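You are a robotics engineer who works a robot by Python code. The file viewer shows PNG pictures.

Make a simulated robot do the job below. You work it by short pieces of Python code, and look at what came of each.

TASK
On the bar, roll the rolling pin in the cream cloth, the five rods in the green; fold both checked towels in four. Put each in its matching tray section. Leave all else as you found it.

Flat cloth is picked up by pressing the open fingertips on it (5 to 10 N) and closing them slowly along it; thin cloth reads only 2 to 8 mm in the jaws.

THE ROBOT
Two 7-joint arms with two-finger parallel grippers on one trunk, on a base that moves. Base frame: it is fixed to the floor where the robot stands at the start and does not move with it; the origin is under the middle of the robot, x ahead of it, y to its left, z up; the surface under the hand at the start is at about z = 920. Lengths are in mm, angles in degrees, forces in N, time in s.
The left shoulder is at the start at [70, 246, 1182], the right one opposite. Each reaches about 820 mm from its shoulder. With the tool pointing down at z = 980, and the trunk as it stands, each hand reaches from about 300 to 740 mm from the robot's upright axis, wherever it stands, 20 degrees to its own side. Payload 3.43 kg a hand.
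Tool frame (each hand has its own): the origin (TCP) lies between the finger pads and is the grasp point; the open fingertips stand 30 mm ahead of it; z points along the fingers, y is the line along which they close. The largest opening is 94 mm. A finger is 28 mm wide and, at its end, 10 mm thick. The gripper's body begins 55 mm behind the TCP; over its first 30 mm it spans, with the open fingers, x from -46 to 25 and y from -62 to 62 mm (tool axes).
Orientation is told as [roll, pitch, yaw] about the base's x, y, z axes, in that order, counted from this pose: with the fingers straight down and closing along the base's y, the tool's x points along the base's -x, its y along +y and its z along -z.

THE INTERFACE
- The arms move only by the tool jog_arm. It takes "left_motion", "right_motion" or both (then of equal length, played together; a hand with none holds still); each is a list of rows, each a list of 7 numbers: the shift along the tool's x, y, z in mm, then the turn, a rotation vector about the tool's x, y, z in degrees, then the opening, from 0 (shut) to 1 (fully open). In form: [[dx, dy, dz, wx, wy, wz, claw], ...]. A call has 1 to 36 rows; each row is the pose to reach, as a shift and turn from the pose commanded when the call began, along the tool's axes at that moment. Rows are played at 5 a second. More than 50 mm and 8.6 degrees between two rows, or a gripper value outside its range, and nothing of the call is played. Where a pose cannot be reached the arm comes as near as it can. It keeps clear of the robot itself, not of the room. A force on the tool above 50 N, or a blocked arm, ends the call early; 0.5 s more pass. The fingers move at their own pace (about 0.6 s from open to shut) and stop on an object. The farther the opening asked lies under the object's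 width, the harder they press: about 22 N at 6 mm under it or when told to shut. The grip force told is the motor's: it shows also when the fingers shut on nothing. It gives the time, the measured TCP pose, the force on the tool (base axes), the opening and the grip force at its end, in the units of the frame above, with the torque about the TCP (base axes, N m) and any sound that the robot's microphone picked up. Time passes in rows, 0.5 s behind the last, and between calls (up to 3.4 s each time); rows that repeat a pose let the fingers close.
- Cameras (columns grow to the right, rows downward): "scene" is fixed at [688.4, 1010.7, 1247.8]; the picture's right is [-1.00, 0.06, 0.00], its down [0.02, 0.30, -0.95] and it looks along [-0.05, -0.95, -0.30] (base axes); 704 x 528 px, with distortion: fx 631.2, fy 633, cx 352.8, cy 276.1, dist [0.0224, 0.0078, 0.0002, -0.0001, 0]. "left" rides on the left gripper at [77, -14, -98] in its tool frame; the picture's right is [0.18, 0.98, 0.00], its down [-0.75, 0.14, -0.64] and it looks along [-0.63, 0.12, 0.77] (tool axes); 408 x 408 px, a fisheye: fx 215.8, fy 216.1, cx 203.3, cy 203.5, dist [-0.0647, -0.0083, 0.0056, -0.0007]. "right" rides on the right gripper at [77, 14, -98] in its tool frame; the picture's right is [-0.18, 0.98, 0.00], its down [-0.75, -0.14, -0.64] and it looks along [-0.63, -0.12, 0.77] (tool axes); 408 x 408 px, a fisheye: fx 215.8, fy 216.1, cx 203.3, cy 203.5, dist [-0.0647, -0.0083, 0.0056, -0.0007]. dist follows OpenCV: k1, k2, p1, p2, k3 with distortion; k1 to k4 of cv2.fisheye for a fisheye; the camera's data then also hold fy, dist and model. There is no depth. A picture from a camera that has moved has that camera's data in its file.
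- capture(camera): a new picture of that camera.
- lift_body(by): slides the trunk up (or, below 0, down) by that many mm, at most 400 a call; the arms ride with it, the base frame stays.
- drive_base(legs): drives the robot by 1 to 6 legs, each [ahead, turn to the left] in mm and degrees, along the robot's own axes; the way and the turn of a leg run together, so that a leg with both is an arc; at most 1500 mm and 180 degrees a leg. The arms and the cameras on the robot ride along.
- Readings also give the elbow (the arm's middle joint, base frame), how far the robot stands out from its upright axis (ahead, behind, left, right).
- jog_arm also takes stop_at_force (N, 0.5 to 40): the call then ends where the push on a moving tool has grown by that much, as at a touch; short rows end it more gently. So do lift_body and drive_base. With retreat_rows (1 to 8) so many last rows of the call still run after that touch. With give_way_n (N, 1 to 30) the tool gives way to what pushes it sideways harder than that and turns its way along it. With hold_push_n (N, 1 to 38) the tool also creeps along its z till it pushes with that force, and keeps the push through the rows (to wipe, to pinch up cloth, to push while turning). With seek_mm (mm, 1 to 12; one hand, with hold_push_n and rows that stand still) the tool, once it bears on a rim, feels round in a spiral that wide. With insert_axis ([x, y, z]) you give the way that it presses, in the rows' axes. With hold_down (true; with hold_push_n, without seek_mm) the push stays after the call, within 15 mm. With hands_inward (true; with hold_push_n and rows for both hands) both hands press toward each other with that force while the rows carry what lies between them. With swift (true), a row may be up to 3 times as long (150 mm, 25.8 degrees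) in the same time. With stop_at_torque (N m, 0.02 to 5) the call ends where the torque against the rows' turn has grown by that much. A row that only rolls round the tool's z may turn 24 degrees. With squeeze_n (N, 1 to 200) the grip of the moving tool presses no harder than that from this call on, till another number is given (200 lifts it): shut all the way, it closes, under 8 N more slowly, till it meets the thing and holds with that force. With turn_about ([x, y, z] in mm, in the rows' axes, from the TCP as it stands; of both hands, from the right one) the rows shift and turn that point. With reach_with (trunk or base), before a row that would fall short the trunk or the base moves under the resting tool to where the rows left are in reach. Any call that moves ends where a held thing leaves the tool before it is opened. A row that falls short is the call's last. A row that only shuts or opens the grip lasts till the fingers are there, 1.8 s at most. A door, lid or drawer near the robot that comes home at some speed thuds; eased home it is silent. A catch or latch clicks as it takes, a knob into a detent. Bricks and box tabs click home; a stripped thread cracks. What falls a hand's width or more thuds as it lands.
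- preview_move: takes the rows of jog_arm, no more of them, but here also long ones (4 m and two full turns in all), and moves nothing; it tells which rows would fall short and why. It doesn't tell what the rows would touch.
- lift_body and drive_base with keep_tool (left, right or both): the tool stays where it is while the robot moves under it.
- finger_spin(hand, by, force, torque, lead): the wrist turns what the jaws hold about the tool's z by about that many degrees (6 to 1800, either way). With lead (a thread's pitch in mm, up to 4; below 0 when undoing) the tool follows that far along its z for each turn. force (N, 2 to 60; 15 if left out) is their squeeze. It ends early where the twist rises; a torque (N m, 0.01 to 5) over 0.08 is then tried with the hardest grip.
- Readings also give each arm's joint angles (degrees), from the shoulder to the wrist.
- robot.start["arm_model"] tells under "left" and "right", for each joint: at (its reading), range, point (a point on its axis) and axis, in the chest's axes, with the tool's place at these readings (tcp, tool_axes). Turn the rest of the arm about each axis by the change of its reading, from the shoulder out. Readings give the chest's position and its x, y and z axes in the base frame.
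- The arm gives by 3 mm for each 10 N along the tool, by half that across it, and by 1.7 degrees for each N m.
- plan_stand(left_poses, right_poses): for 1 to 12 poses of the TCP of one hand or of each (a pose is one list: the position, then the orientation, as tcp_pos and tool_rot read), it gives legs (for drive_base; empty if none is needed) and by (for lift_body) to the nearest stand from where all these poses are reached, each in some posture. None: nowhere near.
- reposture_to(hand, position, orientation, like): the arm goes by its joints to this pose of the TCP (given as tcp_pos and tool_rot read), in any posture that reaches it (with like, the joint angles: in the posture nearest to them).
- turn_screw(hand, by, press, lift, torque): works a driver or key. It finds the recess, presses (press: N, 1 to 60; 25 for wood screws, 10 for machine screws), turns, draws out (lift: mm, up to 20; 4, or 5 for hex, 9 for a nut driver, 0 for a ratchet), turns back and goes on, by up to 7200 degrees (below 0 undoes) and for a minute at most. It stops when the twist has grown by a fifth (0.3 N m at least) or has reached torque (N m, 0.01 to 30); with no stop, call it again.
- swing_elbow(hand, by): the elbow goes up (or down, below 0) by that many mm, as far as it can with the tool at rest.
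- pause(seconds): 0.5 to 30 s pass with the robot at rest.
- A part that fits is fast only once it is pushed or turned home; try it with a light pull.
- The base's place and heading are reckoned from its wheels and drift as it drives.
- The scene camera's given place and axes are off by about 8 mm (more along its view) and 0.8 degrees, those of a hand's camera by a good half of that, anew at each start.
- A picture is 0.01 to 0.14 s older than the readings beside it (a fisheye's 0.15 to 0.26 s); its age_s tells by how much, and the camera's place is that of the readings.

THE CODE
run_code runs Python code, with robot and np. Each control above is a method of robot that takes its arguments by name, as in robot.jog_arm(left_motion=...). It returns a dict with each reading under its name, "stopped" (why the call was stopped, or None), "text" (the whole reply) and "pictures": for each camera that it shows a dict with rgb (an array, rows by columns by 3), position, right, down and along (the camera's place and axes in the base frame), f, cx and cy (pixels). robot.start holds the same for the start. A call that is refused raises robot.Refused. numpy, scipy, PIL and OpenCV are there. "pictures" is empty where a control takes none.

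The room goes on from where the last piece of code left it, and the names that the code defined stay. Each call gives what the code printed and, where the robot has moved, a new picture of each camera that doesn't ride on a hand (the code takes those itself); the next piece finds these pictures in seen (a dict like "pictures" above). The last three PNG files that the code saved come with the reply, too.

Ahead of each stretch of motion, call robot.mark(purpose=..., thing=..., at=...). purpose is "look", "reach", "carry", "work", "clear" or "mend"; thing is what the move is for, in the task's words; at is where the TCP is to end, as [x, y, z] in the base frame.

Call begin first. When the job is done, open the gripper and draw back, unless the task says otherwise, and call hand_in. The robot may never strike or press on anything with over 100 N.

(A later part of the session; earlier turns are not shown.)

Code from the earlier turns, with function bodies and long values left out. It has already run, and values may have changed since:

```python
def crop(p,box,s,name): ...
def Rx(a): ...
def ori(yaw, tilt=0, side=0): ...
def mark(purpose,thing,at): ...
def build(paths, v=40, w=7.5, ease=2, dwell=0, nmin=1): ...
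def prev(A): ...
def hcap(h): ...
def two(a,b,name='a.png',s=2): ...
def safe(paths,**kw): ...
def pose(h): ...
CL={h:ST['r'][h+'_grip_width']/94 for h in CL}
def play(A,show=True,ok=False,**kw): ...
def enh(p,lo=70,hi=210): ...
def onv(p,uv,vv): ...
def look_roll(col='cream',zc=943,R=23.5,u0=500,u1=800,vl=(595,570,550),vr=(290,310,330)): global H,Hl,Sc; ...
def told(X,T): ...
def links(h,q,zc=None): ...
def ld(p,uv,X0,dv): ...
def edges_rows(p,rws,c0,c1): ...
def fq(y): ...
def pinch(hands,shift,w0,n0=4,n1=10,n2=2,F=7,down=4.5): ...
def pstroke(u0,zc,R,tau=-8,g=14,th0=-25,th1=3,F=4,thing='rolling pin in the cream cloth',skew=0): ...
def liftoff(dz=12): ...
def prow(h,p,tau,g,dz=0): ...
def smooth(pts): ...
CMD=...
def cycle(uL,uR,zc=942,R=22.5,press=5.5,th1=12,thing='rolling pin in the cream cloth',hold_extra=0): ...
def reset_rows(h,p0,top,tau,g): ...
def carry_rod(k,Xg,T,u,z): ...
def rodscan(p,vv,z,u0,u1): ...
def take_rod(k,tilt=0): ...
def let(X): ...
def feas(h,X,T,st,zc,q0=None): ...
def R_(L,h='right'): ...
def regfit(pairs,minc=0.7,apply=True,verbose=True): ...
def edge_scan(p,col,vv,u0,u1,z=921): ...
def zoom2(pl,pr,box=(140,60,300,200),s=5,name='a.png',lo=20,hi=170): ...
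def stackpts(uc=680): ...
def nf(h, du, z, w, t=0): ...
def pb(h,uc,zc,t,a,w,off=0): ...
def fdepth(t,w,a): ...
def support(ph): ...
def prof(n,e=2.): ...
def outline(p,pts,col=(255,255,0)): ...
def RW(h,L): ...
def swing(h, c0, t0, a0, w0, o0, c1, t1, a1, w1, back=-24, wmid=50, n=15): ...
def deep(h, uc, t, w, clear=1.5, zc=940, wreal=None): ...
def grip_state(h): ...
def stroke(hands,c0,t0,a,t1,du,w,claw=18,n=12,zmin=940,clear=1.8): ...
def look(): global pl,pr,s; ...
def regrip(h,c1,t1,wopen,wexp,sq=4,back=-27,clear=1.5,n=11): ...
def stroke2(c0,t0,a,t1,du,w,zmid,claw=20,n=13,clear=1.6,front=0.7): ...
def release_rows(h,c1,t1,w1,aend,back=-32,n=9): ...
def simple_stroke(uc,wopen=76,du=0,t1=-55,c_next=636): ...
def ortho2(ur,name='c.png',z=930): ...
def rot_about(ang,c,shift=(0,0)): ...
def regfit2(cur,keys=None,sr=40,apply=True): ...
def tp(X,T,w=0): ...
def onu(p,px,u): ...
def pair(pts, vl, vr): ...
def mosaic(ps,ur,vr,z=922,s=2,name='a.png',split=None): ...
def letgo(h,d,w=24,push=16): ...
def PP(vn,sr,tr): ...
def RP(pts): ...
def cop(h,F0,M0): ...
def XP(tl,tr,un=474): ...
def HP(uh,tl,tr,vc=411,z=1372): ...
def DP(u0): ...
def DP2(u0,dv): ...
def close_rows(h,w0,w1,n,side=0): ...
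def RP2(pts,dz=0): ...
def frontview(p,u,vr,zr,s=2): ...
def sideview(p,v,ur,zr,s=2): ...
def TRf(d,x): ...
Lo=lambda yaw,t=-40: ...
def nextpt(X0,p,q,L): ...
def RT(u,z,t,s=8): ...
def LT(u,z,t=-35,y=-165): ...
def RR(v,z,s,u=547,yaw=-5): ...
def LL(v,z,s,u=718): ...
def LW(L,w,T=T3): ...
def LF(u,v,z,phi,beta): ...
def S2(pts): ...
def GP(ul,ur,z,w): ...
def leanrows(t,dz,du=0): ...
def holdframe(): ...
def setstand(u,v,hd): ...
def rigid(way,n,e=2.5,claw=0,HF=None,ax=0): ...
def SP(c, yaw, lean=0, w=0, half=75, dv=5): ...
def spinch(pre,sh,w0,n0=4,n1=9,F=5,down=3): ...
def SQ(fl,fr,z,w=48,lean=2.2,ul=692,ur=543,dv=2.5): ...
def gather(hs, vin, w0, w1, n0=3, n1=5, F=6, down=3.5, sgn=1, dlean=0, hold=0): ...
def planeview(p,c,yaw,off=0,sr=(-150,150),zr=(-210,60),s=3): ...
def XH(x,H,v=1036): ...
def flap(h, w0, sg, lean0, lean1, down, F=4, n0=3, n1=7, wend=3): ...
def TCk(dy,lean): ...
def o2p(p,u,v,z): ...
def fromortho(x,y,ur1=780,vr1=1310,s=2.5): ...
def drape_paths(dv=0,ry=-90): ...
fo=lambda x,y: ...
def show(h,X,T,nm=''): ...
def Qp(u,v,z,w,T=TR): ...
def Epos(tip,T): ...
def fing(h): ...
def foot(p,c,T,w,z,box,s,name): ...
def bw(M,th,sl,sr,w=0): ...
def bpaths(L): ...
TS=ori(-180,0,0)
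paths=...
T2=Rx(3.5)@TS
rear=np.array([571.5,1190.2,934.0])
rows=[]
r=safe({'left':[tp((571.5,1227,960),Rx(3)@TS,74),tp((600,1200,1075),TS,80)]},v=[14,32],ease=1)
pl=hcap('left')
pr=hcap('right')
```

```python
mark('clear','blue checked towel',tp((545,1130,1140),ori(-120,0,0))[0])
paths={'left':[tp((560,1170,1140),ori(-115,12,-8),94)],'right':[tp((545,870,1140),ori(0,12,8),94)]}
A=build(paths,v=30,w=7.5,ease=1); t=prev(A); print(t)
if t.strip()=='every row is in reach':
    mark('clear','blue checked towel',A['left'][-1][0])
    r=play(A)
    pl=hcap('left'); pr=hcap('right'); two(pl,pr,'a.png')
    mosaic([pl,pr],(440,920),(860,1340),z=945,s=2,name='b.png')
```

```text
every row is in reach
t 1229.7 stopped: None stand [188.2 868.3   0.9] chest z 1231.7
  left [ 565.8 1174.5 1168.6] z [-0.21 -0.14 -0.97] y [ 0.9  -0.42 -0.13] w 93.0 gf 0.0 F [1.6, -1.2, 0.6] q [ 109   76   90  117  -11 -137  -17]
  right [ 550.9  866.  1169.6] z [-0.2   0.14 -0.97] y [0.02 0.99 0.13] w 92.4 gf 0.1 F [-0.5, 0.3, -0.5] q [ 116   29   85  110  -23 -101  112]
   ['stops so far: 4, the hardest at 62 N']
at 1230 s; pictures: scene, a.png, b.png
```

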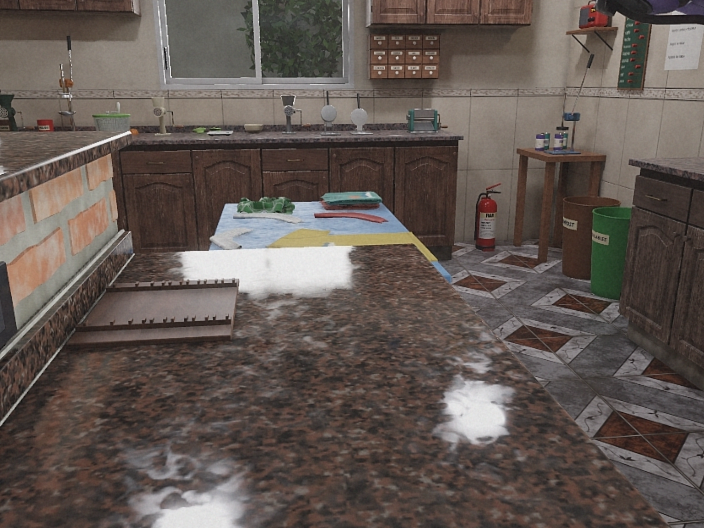

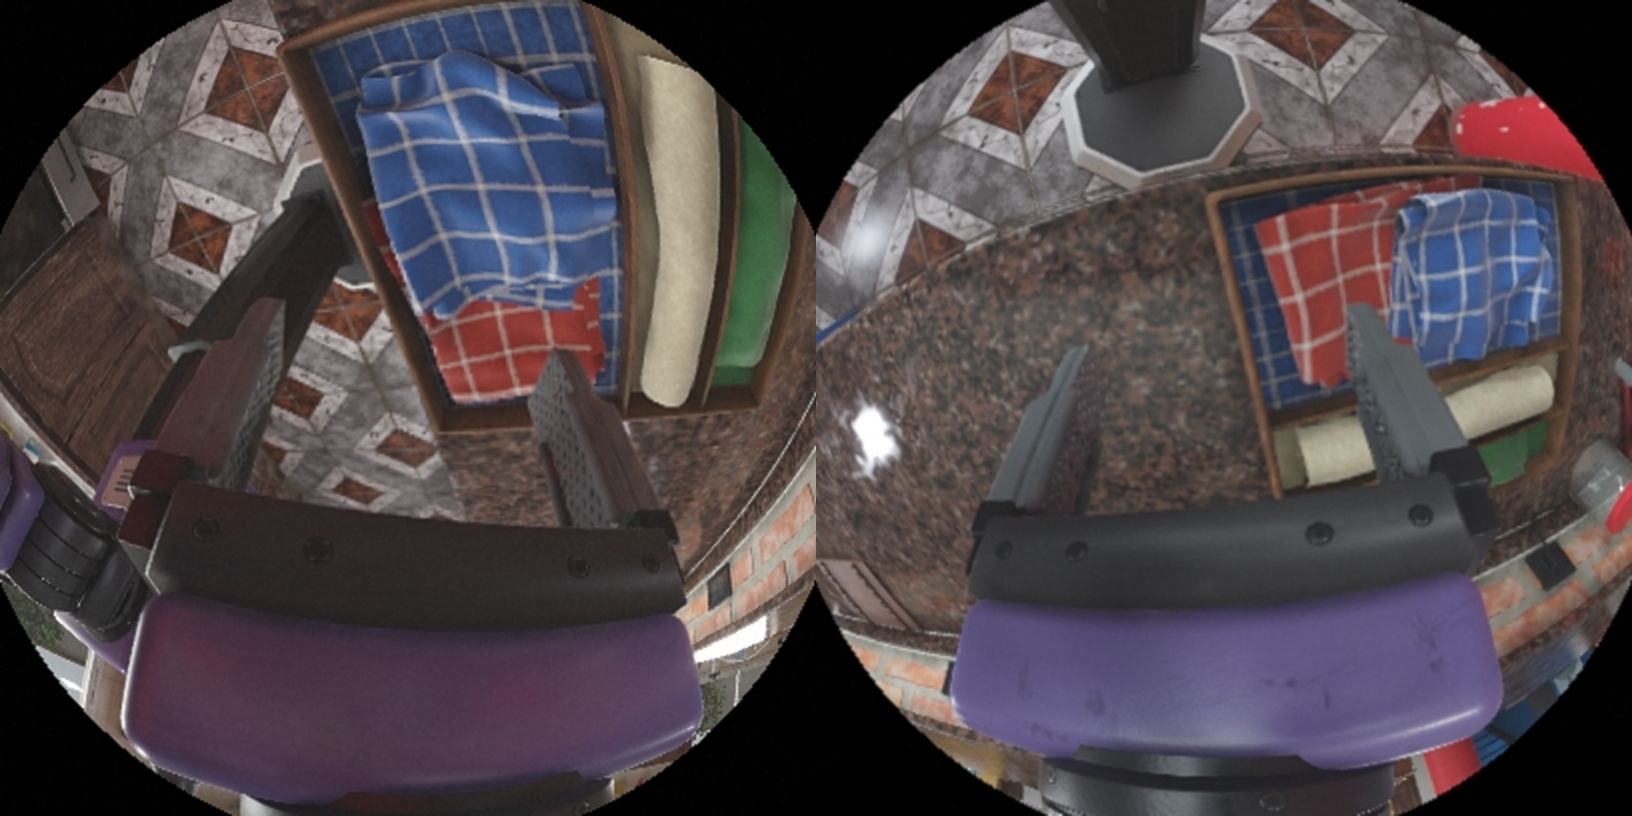

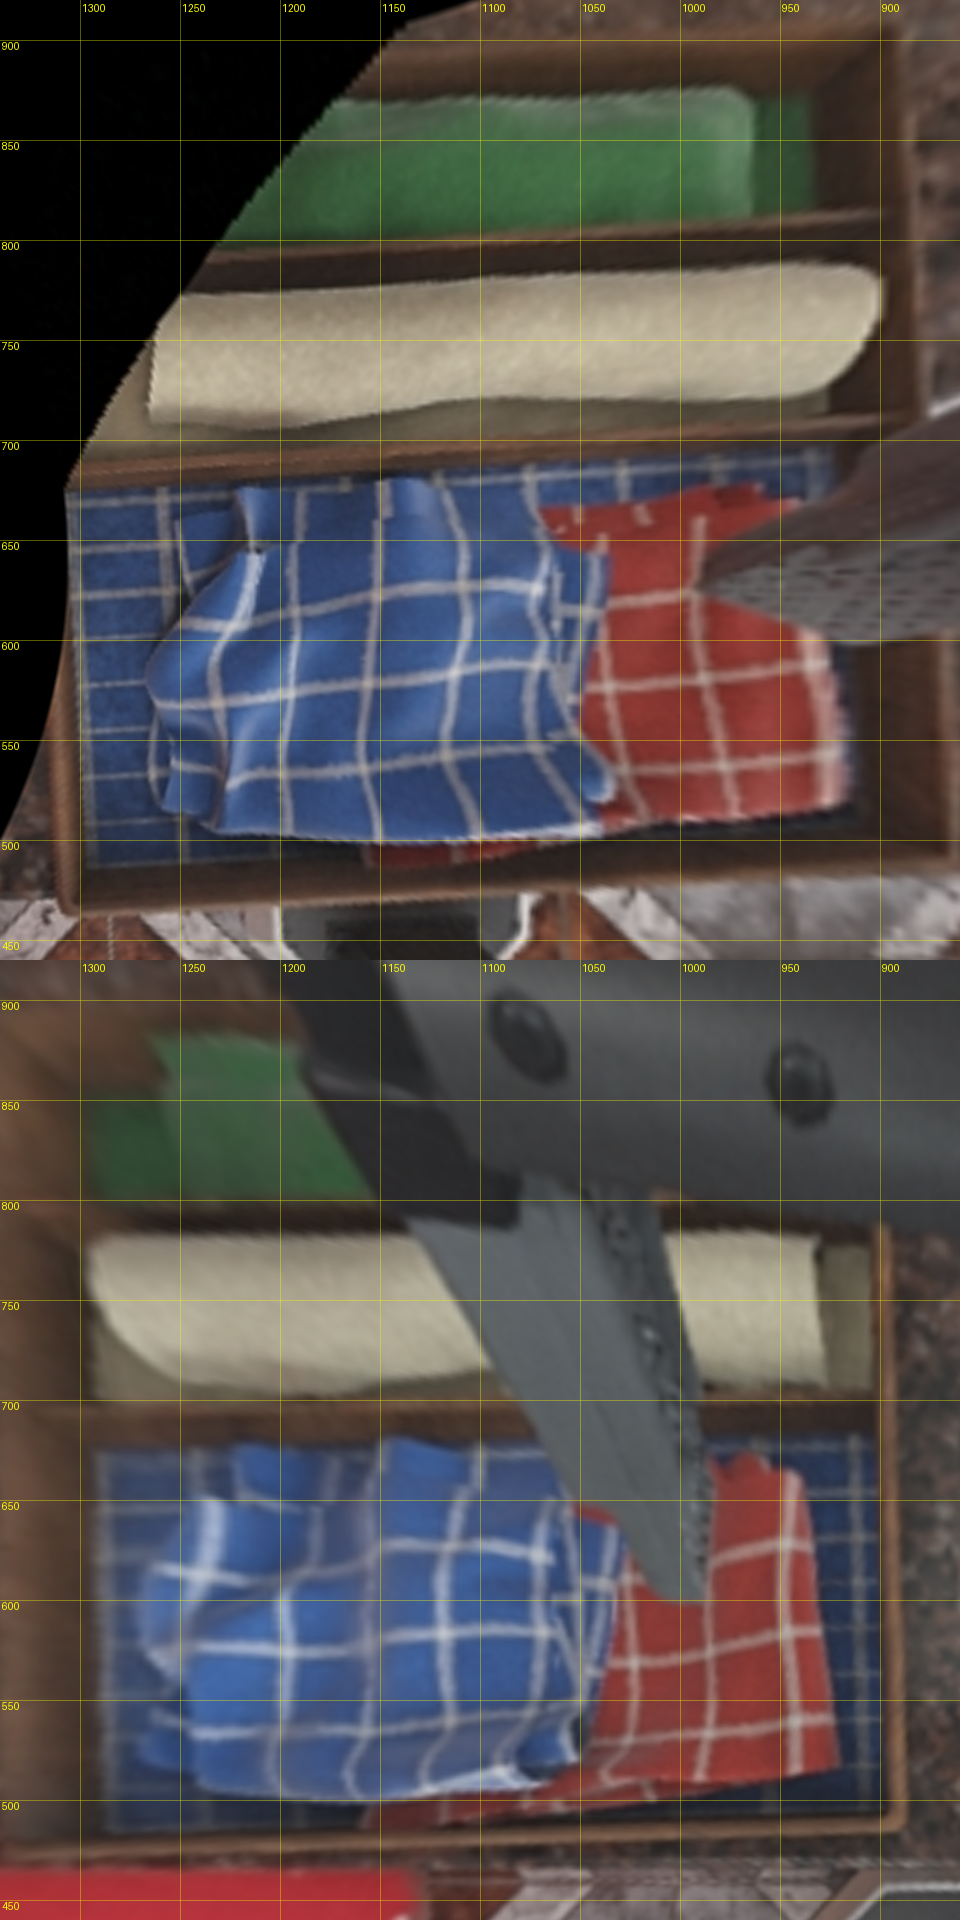

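Request:
hand_in()

```text
Handed in.
```

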